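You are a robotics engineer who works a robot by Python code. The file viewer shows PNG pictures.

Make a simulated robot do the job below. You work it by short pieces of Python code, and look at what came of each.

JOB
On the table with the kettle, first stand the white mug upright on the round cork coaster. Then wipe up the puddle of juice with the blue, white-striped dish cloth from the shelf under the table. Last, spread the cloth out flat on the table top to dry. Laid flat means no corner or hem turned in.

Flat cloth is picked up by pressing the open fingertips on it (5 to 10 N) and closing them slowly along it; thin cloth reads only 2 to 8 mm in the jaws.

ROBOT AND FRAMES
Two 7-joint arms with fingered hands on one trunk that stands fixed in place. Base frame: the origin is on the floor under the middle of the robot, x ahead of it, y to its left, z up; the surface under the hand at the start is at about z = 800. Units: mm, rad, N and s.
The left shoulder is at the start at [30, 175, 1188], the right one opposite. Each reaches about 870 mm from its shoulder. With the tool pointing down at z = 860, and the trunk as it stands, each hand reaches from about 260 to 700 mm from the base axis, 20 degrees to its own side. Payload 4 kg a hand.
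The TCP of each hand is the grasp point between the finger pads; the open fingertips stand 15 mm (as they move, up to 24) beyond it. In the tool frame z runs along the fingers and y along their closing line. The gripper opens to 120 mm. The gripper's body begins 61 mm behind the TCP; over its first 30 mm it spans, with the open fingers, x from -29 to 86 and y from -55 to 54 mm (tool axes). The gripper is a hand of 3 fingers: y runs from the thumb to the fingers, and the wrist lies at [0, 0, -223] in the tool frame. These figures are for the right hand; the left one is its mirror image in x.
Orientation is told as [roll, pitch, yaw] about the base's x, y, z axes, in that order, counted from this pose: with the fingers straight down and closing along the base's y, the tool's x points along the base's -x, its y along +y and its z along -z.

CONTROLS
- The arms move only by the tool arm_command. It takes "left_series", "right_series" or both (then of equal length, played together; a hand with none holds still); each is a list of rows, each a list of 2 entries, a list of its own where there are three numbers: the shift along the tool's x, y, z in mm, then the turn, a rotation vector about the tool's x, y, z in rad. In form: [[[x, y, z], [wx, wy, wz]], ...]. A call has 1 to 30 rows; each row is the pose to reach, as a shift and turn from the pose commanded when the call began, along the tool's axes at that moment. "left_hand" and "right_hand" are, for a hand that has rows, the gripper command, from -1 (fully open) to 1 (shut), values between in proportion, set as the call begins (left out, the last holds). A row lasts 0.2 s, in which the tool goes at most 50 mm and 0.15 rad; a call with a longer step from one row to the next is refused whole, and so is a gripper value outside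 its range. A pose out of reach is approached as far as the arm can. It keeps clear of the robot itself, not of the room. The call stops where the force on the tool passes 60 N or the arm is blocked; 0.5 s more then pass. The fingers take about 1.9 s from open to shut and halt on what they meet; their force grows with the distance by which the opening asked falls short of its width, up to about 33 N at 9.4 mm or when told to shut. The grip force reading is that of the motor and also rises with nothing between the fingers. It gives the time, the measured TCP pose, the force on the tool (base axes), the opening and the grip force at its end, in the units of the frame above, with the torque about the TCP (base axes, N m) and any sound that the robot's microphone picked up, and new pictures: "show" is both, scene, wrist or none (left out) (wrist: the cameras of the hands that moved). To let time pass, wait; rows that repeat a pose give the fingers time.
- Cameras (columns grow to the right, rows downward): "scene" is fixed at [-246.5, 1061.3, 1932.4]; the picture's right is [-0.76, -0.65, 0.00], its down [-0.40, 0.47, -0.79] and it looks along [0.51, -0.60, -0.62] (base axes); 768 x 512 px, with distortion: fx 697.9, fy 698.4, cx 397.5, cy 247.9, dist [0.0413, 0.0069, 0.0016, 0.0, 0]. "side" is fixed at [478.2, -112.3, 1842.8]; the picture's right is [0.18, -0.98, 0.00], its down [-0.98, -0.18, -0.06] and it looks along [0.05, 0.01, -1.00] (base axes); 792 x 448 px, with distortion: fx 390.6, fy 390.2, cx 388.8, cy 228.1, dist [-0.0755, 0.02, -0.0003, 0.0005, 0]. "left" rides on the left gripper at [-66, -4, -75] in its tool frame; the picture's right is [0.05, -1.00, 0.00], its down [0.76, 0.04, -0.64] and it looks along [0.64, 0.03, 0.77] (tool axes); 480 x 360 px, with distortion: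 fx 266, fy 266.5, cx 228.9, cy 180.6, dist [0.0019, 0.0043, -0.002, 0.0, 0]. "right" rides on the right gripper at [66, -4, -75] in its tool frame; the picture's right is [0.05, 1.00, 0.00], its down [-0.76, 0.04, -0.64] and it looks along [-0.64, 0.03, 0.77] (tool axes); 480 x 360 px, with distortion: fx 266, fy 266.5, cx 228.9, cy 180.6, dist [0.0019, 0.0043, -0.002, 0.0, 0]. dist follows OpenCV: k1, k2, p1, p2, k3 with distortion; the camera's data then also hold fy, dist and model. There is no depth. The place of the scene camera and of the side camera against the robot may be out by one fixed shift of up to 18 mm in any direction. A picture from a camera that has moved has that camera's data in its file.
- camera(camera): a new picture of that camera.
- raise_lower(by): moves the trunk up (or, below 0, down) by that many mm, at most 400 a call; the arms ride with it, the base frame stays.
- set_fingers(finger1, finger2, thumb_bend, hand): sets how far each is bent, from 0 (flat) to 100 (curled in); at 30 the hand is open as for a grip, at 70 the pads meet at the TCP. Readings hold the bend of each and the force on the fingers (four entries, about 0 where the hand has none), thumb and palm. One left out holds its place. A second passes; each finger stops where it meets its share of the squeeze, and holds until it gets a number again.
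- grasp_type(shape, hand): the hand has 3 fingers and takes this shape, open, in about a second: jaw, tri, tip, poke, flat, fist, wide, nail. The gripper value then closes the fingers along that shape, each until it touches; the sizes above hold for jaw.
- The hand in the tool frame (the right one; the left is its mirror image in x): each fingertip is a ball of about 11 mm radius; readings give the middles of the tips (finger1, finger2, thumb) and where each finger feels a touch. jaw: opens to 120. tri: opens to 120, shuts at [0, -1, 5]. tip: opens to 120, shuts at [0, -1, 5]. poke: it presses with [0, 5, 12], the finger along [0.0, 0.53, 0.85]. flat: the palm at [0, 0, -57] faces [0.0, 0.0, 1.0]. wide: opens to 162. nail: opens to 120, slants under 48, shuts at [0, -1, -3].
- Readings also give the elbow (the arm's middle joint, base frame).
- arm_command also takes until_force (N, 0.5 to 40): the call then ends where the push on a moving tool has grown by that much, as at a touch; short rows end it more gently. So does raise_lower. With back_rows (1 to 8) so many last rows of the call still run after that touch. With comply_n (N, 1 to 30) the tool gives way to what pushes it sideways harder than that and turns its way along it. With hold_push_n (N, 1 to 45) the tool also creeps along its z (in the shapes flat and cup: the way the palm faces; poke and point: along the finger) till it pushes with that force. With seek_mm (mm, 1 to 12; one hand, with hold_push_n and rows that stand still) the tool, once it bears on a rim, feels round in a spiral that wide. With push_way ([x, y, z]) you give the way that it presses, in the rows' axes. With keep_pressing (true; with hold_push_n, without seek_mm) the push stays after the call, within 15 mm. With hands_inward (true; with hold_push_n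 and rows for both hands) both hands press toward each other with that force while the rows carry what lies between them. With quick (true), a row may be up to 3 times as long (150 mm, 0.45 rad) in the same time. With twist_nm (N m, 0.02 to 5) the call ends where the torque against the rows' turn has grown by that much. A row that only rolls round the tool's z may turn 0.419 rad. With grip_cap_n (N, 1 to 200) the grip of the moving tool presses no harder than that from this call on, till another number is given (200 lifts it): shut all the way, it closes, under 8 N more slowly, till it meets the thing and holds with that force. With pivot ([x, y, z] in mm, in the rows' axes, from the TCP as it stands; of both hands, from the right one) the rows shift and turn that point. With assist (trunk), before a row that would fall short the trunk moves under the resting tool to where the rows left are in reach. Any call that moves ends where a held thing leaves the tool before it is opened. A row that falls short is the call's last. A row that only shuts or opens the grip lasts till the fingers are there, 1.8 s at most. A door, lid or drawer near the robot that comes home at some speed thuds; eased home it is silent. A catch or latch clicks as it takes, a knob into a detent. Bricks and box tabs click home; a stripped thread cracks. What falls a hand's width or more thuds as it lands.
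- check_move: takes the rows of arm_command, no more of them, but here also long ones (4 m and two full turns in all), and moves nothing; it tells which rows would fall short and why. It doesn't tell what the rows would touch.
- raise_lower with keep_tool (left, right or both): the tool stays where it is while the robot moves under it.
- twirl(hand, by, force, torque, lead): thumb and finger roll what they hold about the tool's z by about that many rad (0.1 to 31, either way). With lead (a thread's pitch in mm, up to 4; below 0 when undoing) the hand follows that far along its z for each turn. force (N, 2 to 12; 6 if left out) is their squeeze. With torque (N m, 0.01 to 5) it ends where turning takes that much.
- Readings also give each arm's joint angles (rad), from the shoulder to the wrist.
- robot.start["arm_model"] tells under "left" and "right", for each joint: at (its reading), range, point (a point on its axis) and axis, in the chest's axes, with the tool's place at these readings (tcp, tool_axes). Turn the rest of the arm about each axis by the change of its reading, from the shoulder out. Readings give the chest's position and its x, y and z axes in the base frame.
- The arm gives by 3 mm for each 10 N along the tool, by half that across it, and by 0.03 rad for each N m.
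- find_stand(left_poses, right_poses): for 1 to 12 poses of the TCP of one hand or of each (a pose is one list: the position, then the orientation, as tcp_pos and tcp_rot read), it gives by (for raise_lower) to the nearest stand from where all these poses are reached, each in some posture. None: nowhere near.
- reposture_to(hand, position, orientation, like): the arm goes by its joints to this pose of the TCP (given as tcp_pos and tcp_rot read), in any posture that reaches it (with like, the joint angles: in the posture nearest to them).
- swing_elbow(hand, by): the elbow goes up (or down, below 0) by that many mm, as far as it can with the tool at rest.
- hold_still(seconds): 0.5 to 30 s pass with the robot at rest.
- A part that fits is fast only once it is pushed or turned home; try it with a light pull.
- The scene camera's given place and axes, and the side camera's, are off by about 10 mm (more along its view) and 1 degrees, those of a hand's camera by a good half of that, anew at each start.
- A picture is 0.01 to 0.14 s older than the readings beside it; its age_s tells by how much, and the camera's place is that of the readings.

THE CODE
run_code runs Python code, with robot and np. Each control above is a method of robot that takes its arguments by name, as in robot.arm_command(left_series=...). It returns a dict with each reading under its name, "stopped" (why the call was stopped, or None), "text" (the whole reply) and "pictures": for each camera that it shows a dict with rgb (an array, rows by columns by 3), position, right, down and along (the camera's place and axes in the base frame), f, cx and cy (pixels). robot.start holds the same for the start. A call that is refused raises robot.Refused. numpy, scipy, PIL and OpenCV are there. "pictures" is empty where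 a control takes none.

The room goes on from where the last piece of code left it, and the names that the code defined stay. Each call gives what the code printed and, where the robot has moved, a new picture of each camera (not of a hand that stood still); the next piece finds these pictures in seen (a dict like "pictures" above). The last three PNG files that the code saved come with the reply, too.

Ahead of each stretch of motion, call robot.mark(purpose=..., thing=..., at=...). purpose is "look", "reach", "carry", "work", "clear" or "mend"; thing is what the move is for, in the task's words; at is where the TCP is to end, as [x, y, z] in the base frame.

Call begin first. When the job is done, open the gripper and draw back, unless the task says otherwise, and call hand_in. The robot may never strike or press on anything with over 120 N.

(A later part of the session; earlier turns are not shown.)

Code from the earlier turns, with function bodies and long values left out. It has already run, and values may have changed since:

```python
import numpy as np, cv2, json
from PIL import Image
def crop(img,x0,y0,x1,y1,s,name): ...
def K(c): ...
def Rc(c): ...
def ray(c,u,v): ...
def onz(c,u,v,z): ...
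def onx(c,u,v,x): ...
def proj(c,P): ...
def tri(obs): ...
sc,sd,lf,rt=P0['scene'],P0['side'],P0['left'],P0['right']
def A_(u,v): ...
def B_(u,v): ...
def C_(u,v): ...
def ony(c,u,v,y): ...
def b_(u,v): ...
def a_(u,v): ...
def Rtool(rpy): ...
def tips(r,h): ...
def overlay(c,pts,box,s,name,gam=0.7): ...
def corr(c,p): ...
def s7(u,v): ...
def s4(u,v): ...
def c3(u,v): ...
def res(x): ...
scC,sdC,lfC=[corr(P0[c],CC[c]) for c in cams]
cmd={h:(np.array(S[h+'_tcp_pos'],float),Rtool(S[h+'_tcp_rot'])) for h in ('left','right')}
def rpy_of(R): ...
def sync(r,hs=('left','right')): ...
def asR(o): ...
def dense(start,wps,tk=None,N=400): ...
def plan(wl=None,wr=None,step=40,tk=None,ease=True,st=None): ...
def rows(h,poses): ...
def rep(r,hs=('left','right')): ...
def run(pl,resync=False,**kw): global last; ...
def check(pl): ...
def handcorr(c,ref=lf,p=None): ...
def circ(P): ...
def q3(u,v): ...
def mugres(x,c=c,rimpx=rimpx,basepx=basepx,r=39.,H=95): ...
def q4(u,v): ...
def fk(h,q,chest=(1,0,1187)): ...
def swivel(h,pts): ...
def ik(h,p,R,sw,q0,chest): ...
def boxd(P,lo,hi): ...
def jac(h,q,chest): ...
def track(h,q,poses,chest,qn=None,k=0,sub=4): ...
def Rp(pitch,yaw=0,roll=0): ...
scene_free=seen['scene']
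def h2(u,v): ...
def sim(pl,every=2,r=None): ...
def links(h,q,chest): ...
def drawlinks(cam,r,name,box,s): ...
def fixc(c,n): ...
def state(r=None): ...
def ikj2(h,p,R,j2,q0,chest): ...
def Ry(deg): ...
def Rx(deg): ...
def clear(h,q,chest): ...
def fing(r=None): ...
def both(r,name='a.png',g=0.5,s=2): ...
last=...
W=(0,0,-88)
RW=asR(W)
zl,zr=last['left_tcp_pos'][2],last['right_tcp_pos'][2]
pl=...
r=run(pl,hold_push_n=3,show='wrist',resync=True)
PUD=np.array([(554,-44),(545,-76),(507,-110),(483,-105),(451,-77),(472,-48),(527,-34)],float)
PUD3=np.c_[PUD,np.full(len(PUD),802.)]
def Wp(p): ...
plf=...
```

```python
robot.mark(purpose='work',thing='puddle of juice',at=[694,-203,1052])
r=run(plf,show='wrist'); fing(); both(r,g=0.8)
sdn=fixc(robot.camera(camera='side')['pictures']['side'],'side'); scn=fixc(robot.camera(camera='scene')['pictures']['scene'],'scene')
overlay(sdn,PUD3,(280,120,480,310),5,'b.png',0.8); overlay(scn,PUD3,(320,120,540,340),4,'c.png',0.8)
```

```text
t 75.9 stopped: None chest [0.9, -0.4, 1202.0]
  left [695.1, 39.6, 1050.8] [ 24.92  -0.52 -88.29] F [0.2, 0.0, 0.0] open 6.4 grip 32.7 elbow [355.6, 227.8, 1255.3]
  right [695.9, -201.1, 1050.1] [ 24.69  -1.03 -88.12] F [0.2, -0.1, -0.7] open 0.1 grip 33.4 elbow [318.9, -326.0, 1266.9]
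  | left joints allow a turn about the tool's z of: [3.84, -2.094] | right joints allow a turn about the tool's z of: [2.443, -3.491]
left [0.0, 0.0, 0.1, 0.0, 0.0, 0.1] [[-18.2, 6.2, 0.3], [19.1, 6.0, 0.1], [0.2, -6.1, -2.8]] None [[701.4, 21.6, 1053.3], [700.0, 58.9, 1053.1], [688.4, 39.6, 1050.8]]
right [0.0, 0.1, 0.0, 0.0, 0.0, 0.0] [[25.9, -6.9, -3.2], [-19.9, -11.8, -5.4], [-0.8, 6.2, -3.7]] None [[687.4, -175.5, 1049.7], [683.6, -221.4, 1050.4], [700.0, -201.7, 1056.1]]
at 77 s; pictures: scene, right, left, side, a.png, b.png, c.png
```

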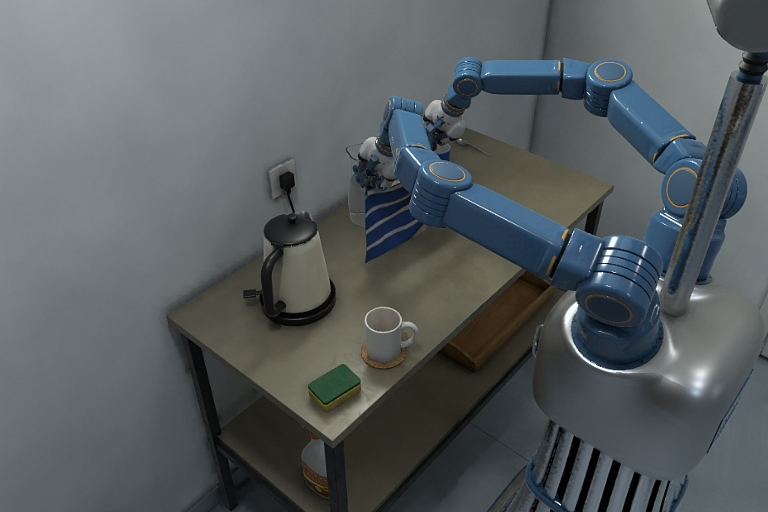

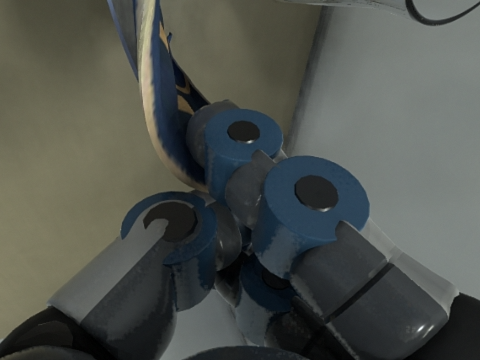

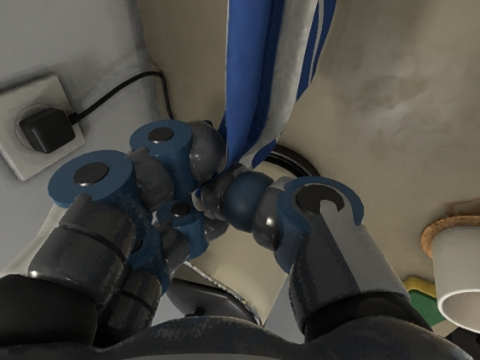

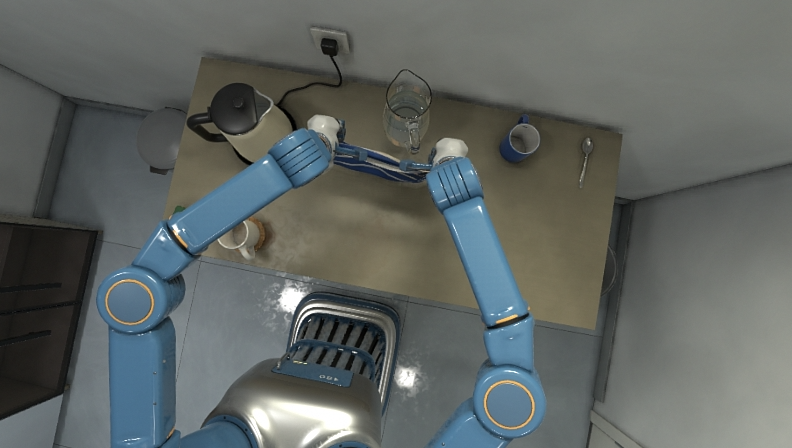

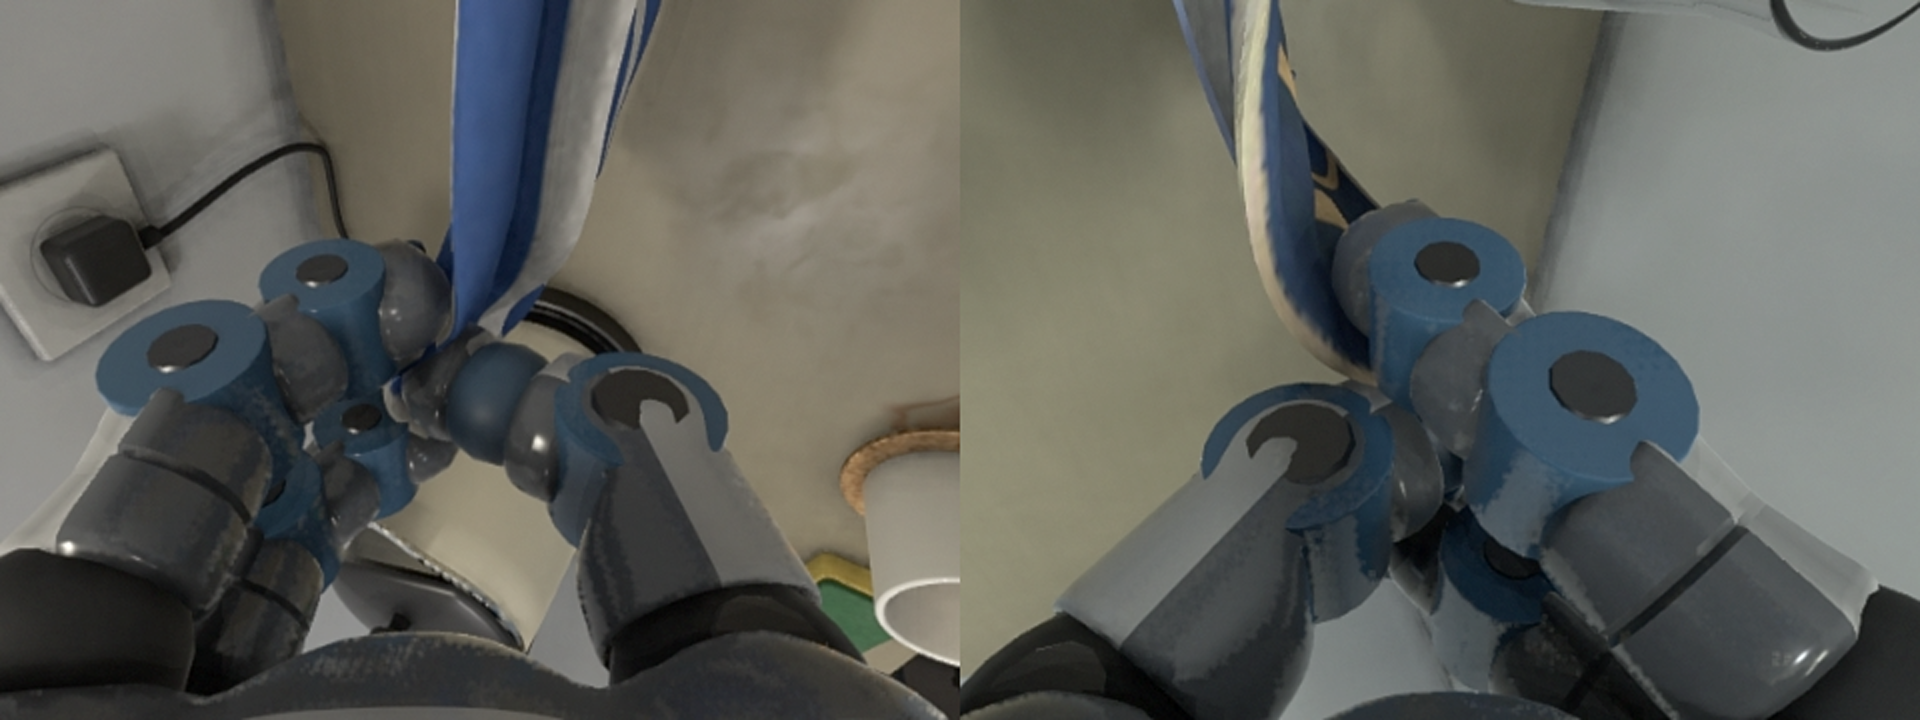

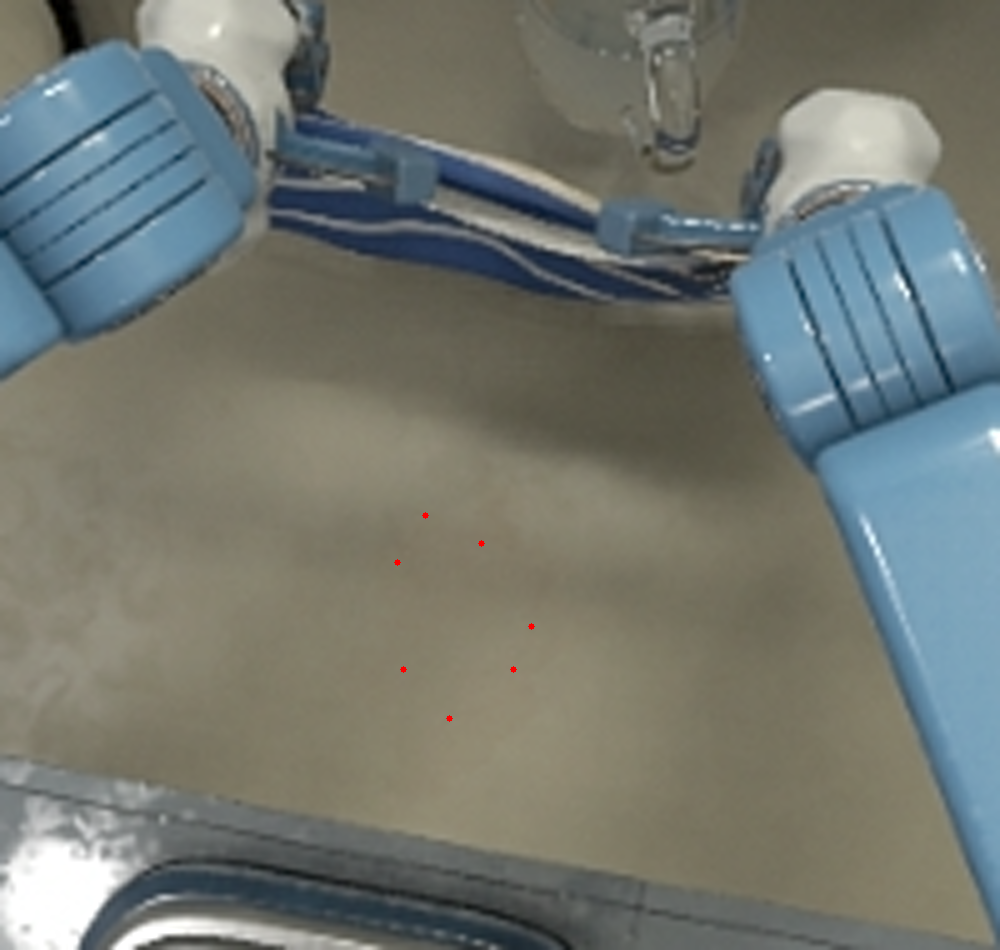

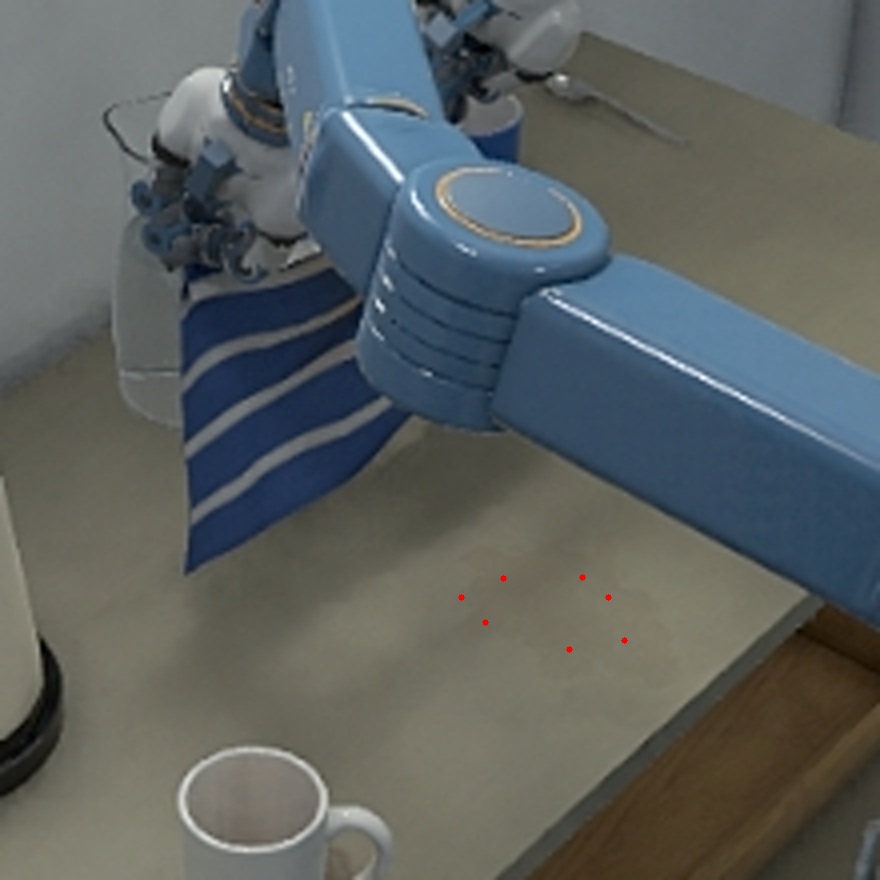

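```python
def avg(cam,n=6): return np.mean([robot.camera(camera=cam)['pictures'][cam]['rgb'].astype(float) for _ in range(n)],0)
A=avg('scene'); B=avg('side')
def enh(img,box,s,k=5):
    x0,y0,x1,y1=box;c=img[y0:y1,x0:x1];m=np.median(c.reshape(-1,3),0)
    return cv2.resize(np.clip((c-m)*k+128,0,255).astype(np.uint8),None,fx=s,fy=s,interpolation=cv2.INTER_CUBIC)
Image.fromarray(np.hstack([enh(A,(410,235,520,315),6),enh(scene_free['rgb'].astype(float),(410,235,520,315),6)])).save('a.png')
Image.fromarray(np.hstack([enh(B,(320,195,440,290),6),enh(sd['rgb'].astype(float),(320,195,440,290),6)])).save('b.png')
print('bottom-left corner',[onx(scn,320+186/4,120+574/4,x) for x in (680,690,700)])
print('bottom edge from side',[onz(sdn,280+u/5,120+v/5,825) for u,v in ((275,228),(400,258),(560,297),(720,303))])
```

```text
bottom-left corner [array([680.  ,  75.27, 826.5 ]), array([690.  ,  64.61, 814.57]), array([700.  ,  53.95, 802.63])]
bottom edge from side [array([685.19,  59.69, 825.  ]), array([681.75,  -7.88, 825.  ]), array([677.16, -93.96, 825.  ]), array([ 689.86, -176.62,  825.  ])]
at 79 s; pictures: a.png, b.png
```

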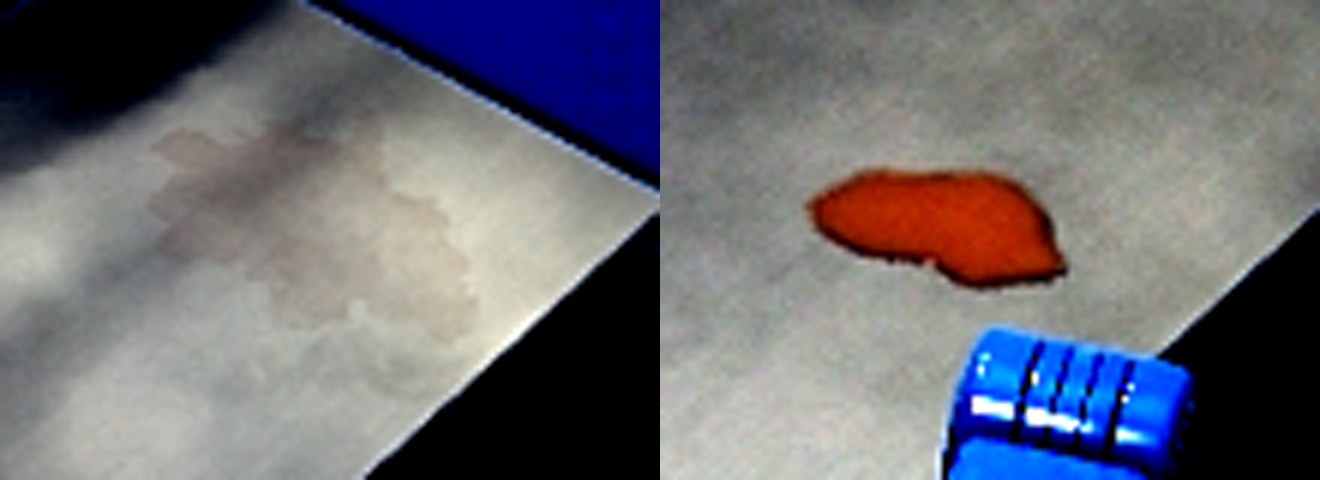

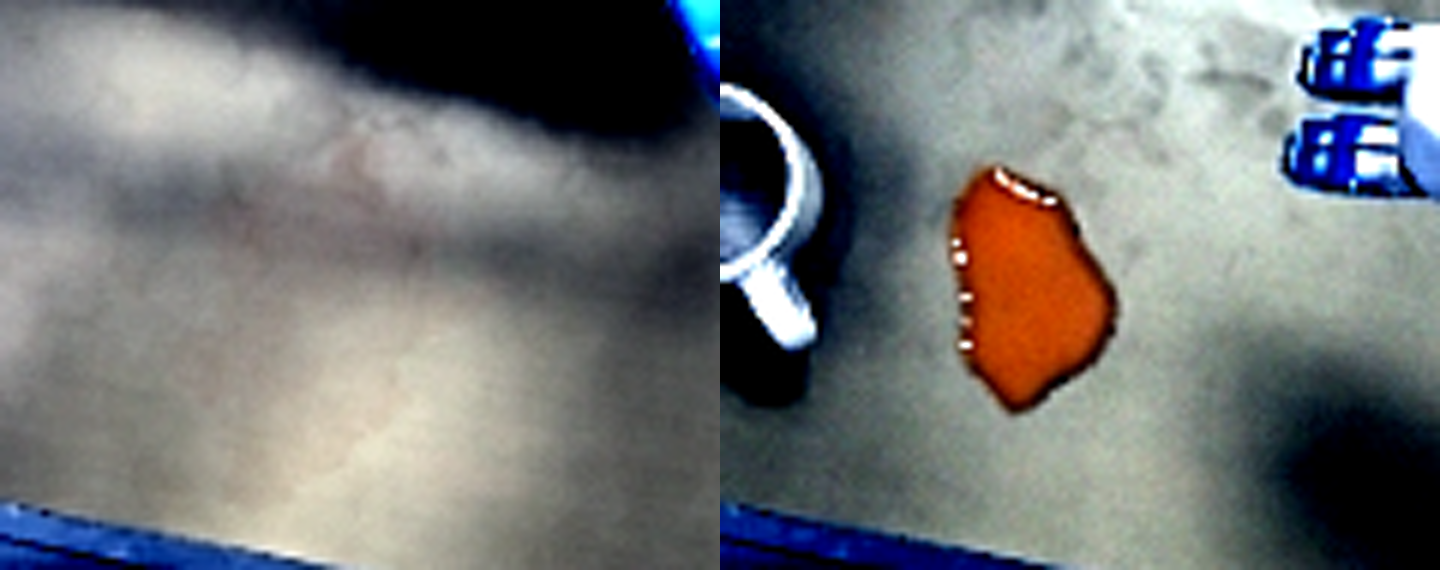

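```python
from scipy.ndimage import gaussian_filter
def lin(a): return (np.asarray(a,float)/255)**2.2
def rect(img,cam,x=(390,660),y=(-220,60),st=2):
    X,Y=np.meshgrid(np.arange(x[1],x[0],-st),np.arange(y[1],y[0],-st),indexing='ij')
    uv=proj(cam,np.c_[X.ravel(),Y.ravel(),np.full(X.size,801.)]).astype(np.float32)
    return cv2.remap(np.asarray(img,np.float32),uv[:,0].reshape(X.shape),uv[:,1].reshape(X.shape),cv2.INTER_CUBIC),X,Y
for nm,now,before,cam in (('scene',A,scene_free['rgb'],scn),('side',B,sd['rgb'],sdn)):
    o=[]
    for im in (before,now):
        Rr,X,Y=rect(im,cam);L_=lin(np.clip(Rr,1,255));od=np.log(L_[...,0]/L_[...,2])
        bg=((X<620)&(X>410))&((Y>10)|(Y<-160))&(Y>-185)
        Am=np.c_[np.ones(bg.sum()),X[bg],Y[bg]];co=np.linalg.lstsq(Am,od[bg],rcond=None)[0]
        od=od-(co[0]+co[1]*X+co[2]*Y);m=(X<600)&(X>415)&(Y<0)&(Y>-150);o.append((od[m].sum()*4,gaussian_filter(od,2)[m].max()))
        odm=od
    print(nm,o,o[1][0]/o[0][0])
    Image.fromarray(cv2.resize(np.clip(gaussian_filter(odm,1)*1500+100,0,255).astype(np.uint8),None,fx=4,fy=4)).save('a.png' if nm=='scene' else 'b.png')
```

```text
scene [(np.float64(5883.6303253831065), np.float64(1.3970632553082918)), (np.float64(783.7719067688537), np.float64(0.0918777752958962))] 0.13321229639250307
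side [(np.float64(6864.751974421848), np.float64(1.2138929273135588)), (np.float64(236.29456225695822), np.float64(0.07956645549608234))] 0.03442142748017623
at 79 s; pictures: a.png, b.png
```

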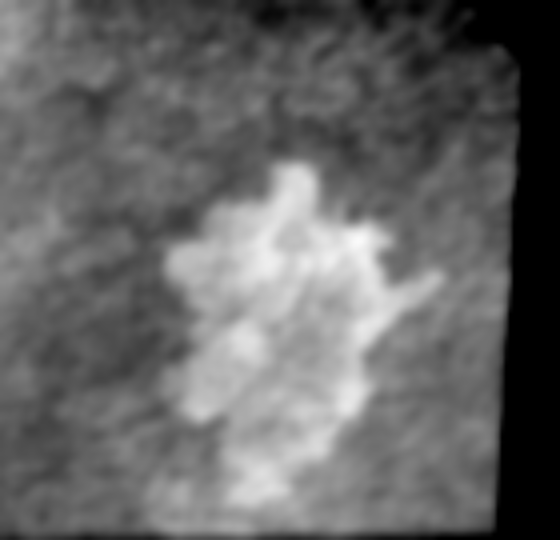

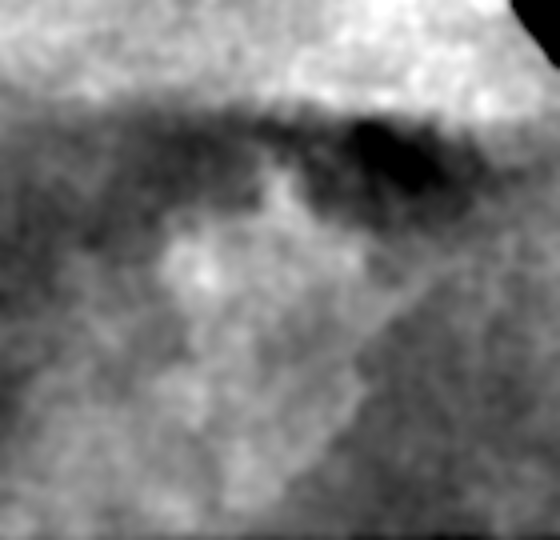

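```python
film0=(A.copy(),scn)
pld=plan(wl=[((672,18,1018),Wp(-21)),((618,-38,950),Wp(-12)),((574,-76,880),Wp(-4)),((562,-84,822),Wp(0))],
         wr=[((672,-223,1018),Wp(-21)),((618,-274,960),Wp(-12)),((574,-305,912),Wp(-4)),((562,-308,885),Wp(0))],step=25)
Q=sim(pld,every=4);c_=check(pld)
zz=np.array([(562,-84),(548,-46),(536,-122),(518,-42),(502,-118),(484,-46),(468,-108),(452,-48),(438,-88),(420,-68)],float)
zrows=[]
for a,b in zip(zz[:-1],zz[1:]):
    n=max(2,int(round(np.linalg.norm(b-a)/22))); zrows+=[a+(b-a)*k/n for k in range(1,n+1)]
zrows=np.array(zrows);print(len(zrows))
c_=check({'left':[pld['left'][-1]]+[(np.r_[p,812],RW) for p in zz],'right':[pld['right'][-1]]+[(np.r_[p[0],p[1]-224,870],RW) for p in zz]})
```

```text
left
    [654.  -1. 994.] err 0 [ 0.16  1.39  1.04  1.11 -1.64  1.26  0.96] sw 78 [ 362.  211. 1233.] [398. 360. 385. 366. 228.]
    [605. -50. 932.] err 0 [ 0.1   1.51  1.01  1.1  -1.6   1.3   1.03] sw 79 [ 365.  179. 1201.] [373. 328. 344. 312. 169.]
    [567. -81. 855.] err 0 [ 0.05  1.68  0.99  0.97 -1.57  1.29  1.01] sw 81 [ 360.  144. 1155.] [337. 282. 288. 238.  93.]
    [562. -84. 822.] err 0 [ 0.03  1.76  0.98  0.86 -1.56  1.28  0.95] sw 82 [ 355.  127. 1133.] [321. 262. 262. 205.  60.]
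right
    [ 661. -233. 1005.] err 0 [ 0.6   1.18  1.06  1.25 -1.51  1.14  0.55] sw 74 [ 307. -357. 1253.] [429. 386. 403. 375. 238.]
    [ 618. -274.  960.] err 0 [ 0.72  1.19  1.04  1.32 -1.47  1.16  0.49] sw 73 [ 289. -385. 1238.] [425. 376. 380. 338. 196.]
    [ 573. -305.  910.] err 0 [ 0.79  1.23  0.99  1.33 -1.43  1.21  0.42] sw 72 [ 277. -401. 1218.] [415. 360. 351. 292. 147.]
    [ 562. -308.  885.] err 0 [ 0.78  1.28  0.96  1.28 -1.42  1.24  0.39] sw 72 [ 281. -397. 1203.] [403. 345. 333. 268. 123.]
every row is in reach
left fingertips at the last pose, as now bent (base frame): [[569.0, -102.0, 820.0], [568.0, -64.0, 820.0], [557.0, -84.0, 823.0]]
right fingertips at the last pose, as now bent (base frame): [[555.0, -281.0, 887.0], [553.0, -327.0, 889.0], [569.0, -307.0, 888.0]]
26
every row is in reach
left fingertips at the last pose, as now bent (base frame): [[427.0, -86.0, 810.0], [425.0, -48.0, 810.0], [415.0, -68.0, 813.0]]
right fingertips at the last pose, as now bent (base frame): [[413.0, -265.0, 873.0], [411.0, -311.0, 875.0], [427.0, -291.0, 874.0]]
at 79 s; pictures: scene, side
```

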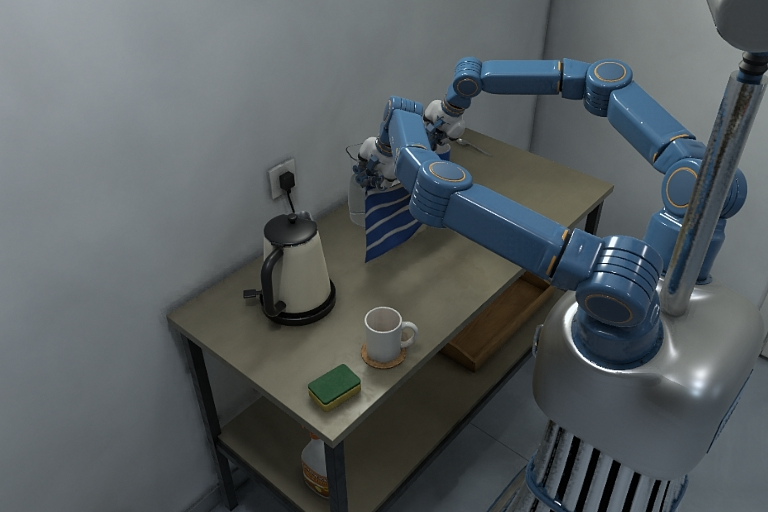

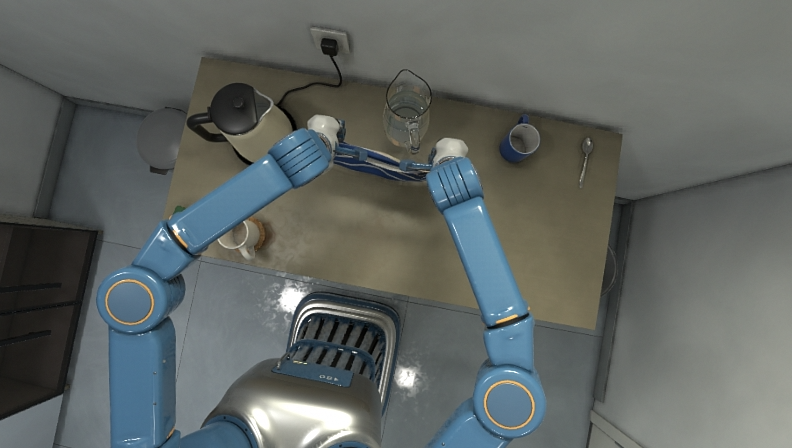

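```python
robot.mark(purpose='work',thing='puddle of juice',at=[562,-84,815])
r=run(pld,show='wrist'); fing(); both(r,g=0.8)
overlay(fixc(robot.camera(camera='side')['pictures']['side'],'side'),PUD3,(320,140,520,310),5,'b.png',0.8)
```

```text
t 82.2 stopped: None chest [0.3, -0.7, 1204.9]
  left [562.3, -84.2, 819.3] [  0.17   0.23 -88.01] F [-0.6, 0.5, -0.5] open 6.3 grip 32.8 elbow [353.6, 125.5, 1131.0]
  right [562.8, -307.1, 884.4] [ -0.17   0.06 -87.78] F [0.6, 1.2, 0.0] open 0.1 grip 32.9 elbow [280.9, -393.8, 1199.7]
  | left joints allow a turn about the tool's z of: [3.84, -2.094] | right joints allow a turn about the tool's z of: [2.618, -3.316]
left [0.0, 0.0, 0.0, 0.1, 0.0, 0.0] [[-18.2, 6.2, 0.3], [19.1, 6.0, 0.1], [0.2, -6.1, -2.8]] None [[569.1, -102.2, 818.9], [567.6, -64.9, 819.3], [556.2, -84.2, 822.1]]
right [0.0, 0.1, 0.1, 0.1, 0.0, 0.1] [[25.9, -6.9, -3.2], [-19.9, -11.8, -5.4], [-0.8, 6.2, -3.7]] None [[554.9, -281.5, 887.6], [551.8, -327.4, 889.8], [569.0, -307.7, 888.1]]
at 82 s; pictures: scene, right, left, side, a.png, b.png
```

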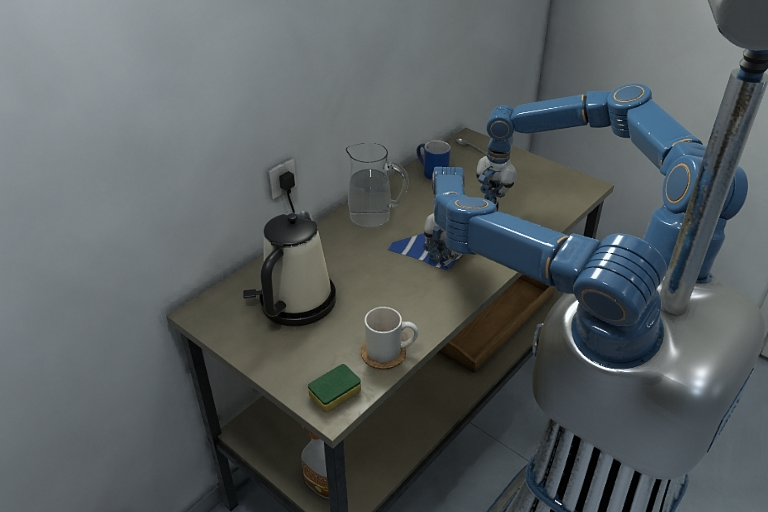

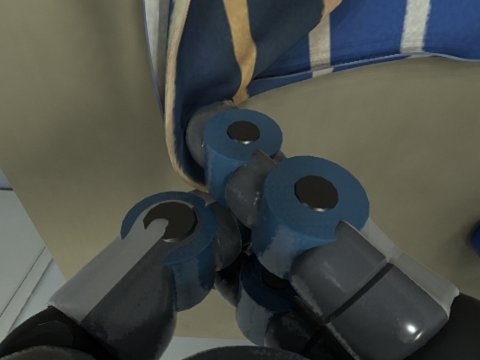

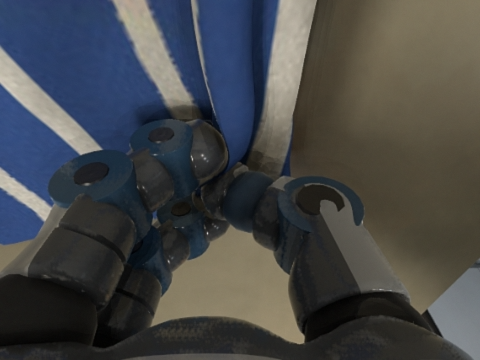

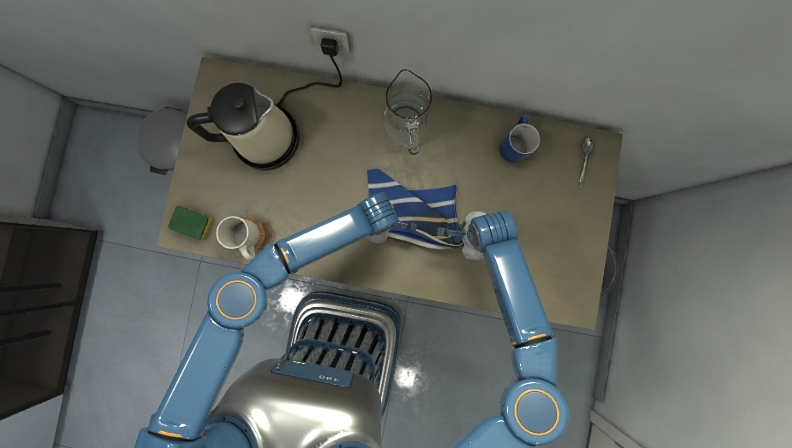

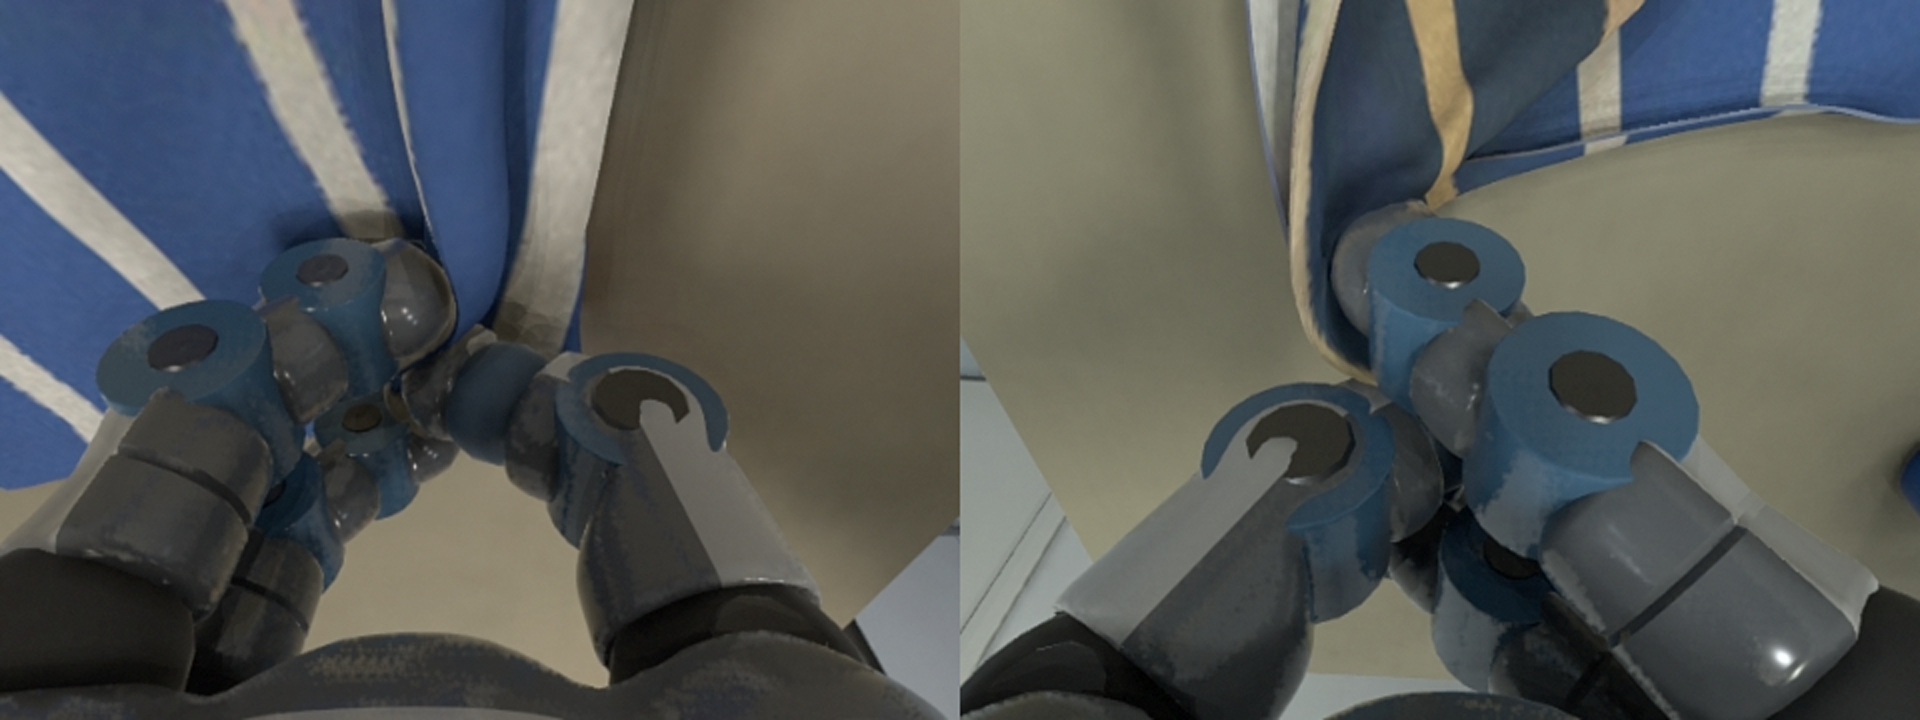

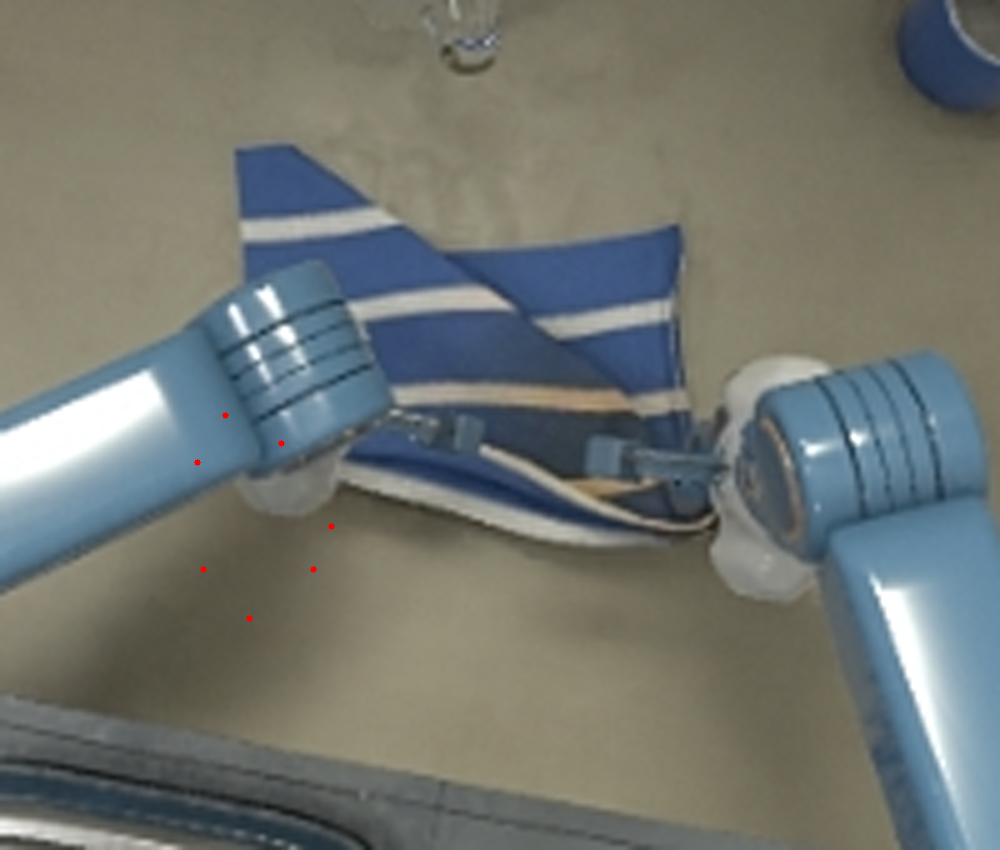

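```python
robot.mark(purpose='work',thing='puddle of juice',at=[420,-68,813])
sync(last)
zl=cmd['left'][0][2]-2; zr=cmd['right'][0][2]
seg=zrows[:13]
pl={'left':[(np.r_[p,zl],RW) for p in seg],'right':[(np.r_[p[0],0.6*(p[1]+84)-84-214,zr+1.2*i],RW) for i,p in enumerate(seg)]}
print([round(np.linalg.norm(a[0]-b[0])) for a,b in zip(pl['left'],pl['right'])])
r=run(pl,hold_push_n=6,show='wrist',resync=True); fing(); both(r,g=0.8)
```

```text
[232, 239, 230, 221, 211, 219, 227, 235, 243, 236, 230, 223, 216]
t 85.3 stopped: None chest [-0.1, -0.4, 1204.9]
  left [502.0, -117.2, 812.5] [ -0.11  -0.17 -88.06] F [-1.2, 1.2, 5.3] open 5.7 grip 32.8 elbow [356.7, 131.3, 1145.8]
  right [503.0, -317.7, 869.2] [ -0.06  -0.23 -88.01] F [0.0, 0.2, 0.4] open 0.1 grip 32.7 elbow [244.8, -432.9, 1220.4]
  | left joints allow a turn about the tool's z of: [4.189, -1.745] | right joints allow a turn about the tool's z of: [2.443, -3.491]
left [0.0, 0.1, 0.1, 0.0, 0.0, 0.0] [[-18.2, 6.2, 0.3], [19.5, 4.4, -0.3], [0.0, -4.7, -2.3]] None [[508.8, -135.2, 812.2], [505.7, -97.6, 812.7], [497.3, -117.4, 814.8]]
right [0.0, 0.0, 0.0, 0.1, 0.1, 0.0] [[25.9, -6.9, -3.2], [-19.9, -11.8, -5.4], [-0.8, 6.2, -3.7]] None [[495.2, -292.0, 872.3], [491.9, -338.0, 874.7], [509.2, -318.3, 872.9]]
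at 85 s; pictures: scene, right, left, side, a.png
```

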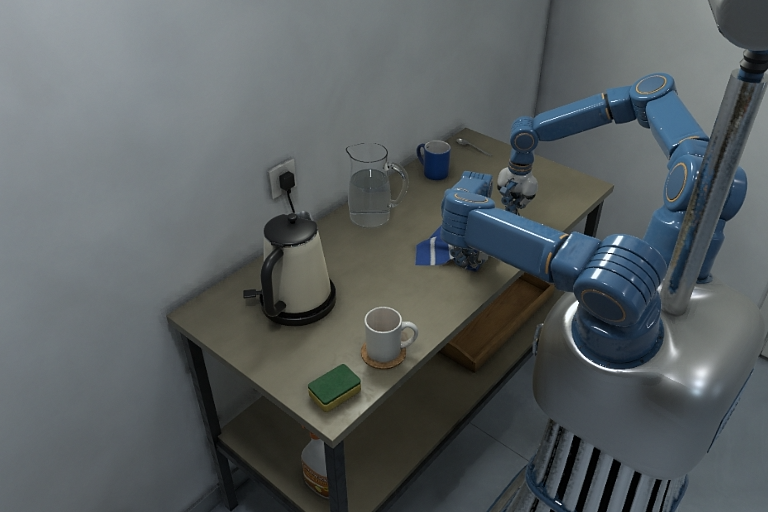

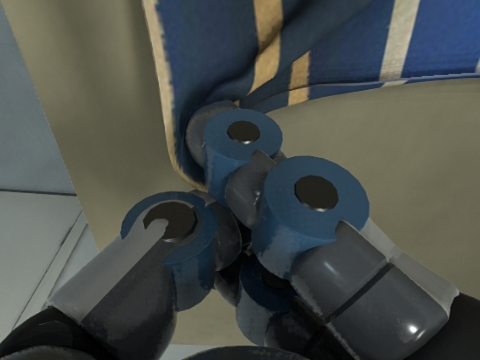

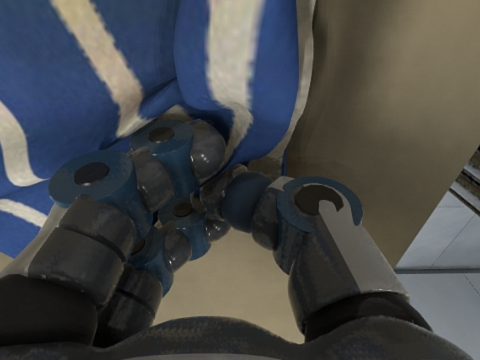

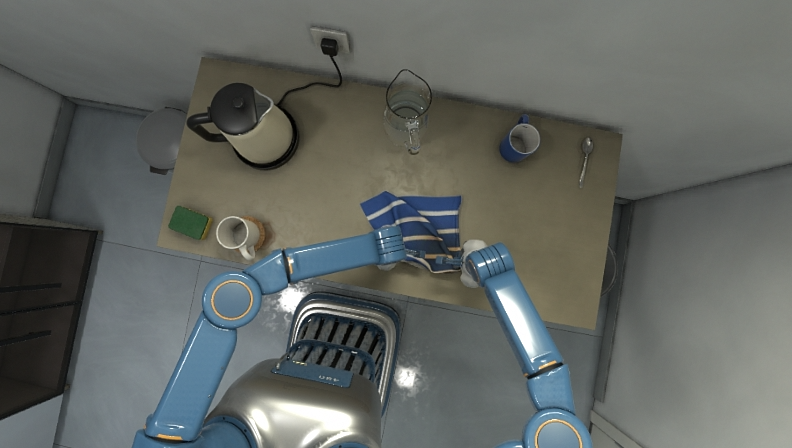

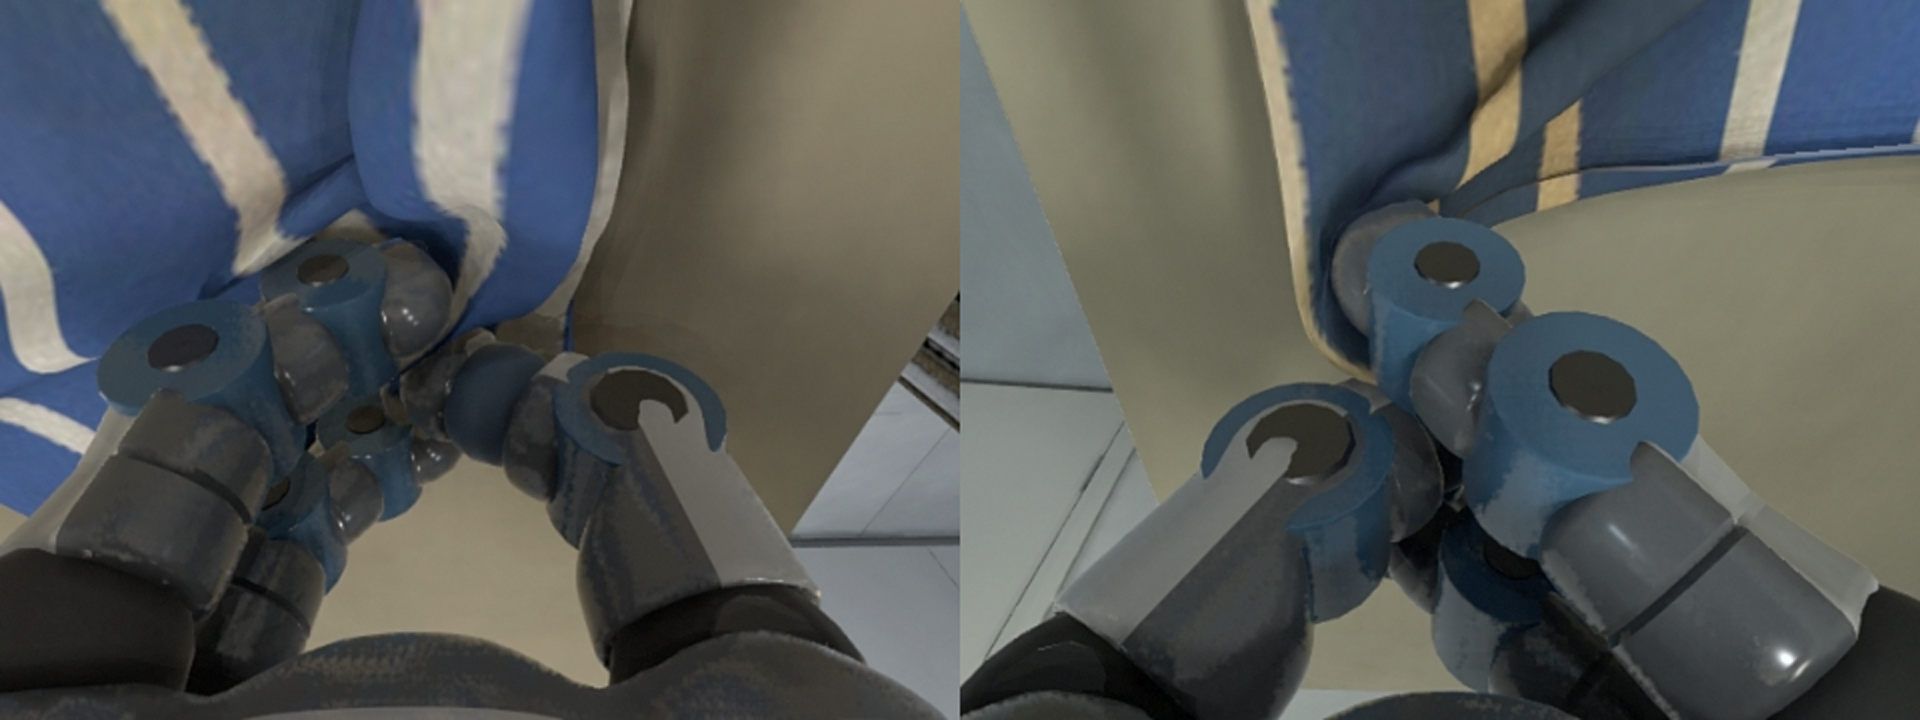

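```python
zl=cmd['left'][0][2]-1; zr=cmd['right'][0][2]
seg=zrows[13:]
pl={'left':[(np.r_[p,zl],RW) for p in seg],'right':[(np.r_[p[0],0.75*(p[1]+84)-84-214,zr+1.8*(i+1)],RW) for i,p in enumerate(seg)]}
print([round(np.linalg.norm(a[0]-b[0])) for a,b in zip(pl['left'],pl['right'])])
r=run(pl,hold_push_n=6,show='wrist',resync=True); fing(); both(r,g=0.8)
overlay(fixc(robot.camera(camera='side')['pictures']['side'],'side'),PUD3,(320,160,520,330),5,'b.png',0.8)
```

```text
[220, 226, 232, 228, 223, 219, 224, 230, 235, 231, 227, 230, 233]
t 88.6 stopped: None chest [1.3, 0.4, 1204.3]
  left [419.6, -68.5, 812.7] [ -0.17  -0.46 -88.01] F [1.0, -1.1, 5.4] open 4.9 grip 33.3 elbow [363.4, 195.9, 1182.1]
  right [418.7, -285.9, 863.3] [  0.06  -0.29 -88.01] F [0.1, -0.5, -0.8] open 0.1 grip 32.6 elbow [218.3, -446.6, 1257.2]
  | left joints allow a turn about the tool's z of: [4.538, -1.396] | right joints allow a turn about the tool's z of: [2.269, -3.665]
left [0.0, 0.0, 0.0, 0.0, 0.0, 0.0] [[-18.2, 6.2, 0.3], [19.9, 5.0, -0.2], [0.0, -4.7, -2.3]] None [[426.4, -86.5, 812.5], [423.9, -48.4, 812.7], [414.9, -68.6, 815.0]]
right [0.0, 0.0, 0.1, 0.1, 0.1, 0.0] [[25.9, -6.9, -3.2], [-19.9, -11.8, -5.4], [-0.8, 6.2, -3.7]] None [[410.9, -260.2, 866.4], [407.6, -306.2, 868.8], [424.9, -286.5, 867.0]]
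at 89 s; pictures: scene, right, left, side, a.png, b.png
```

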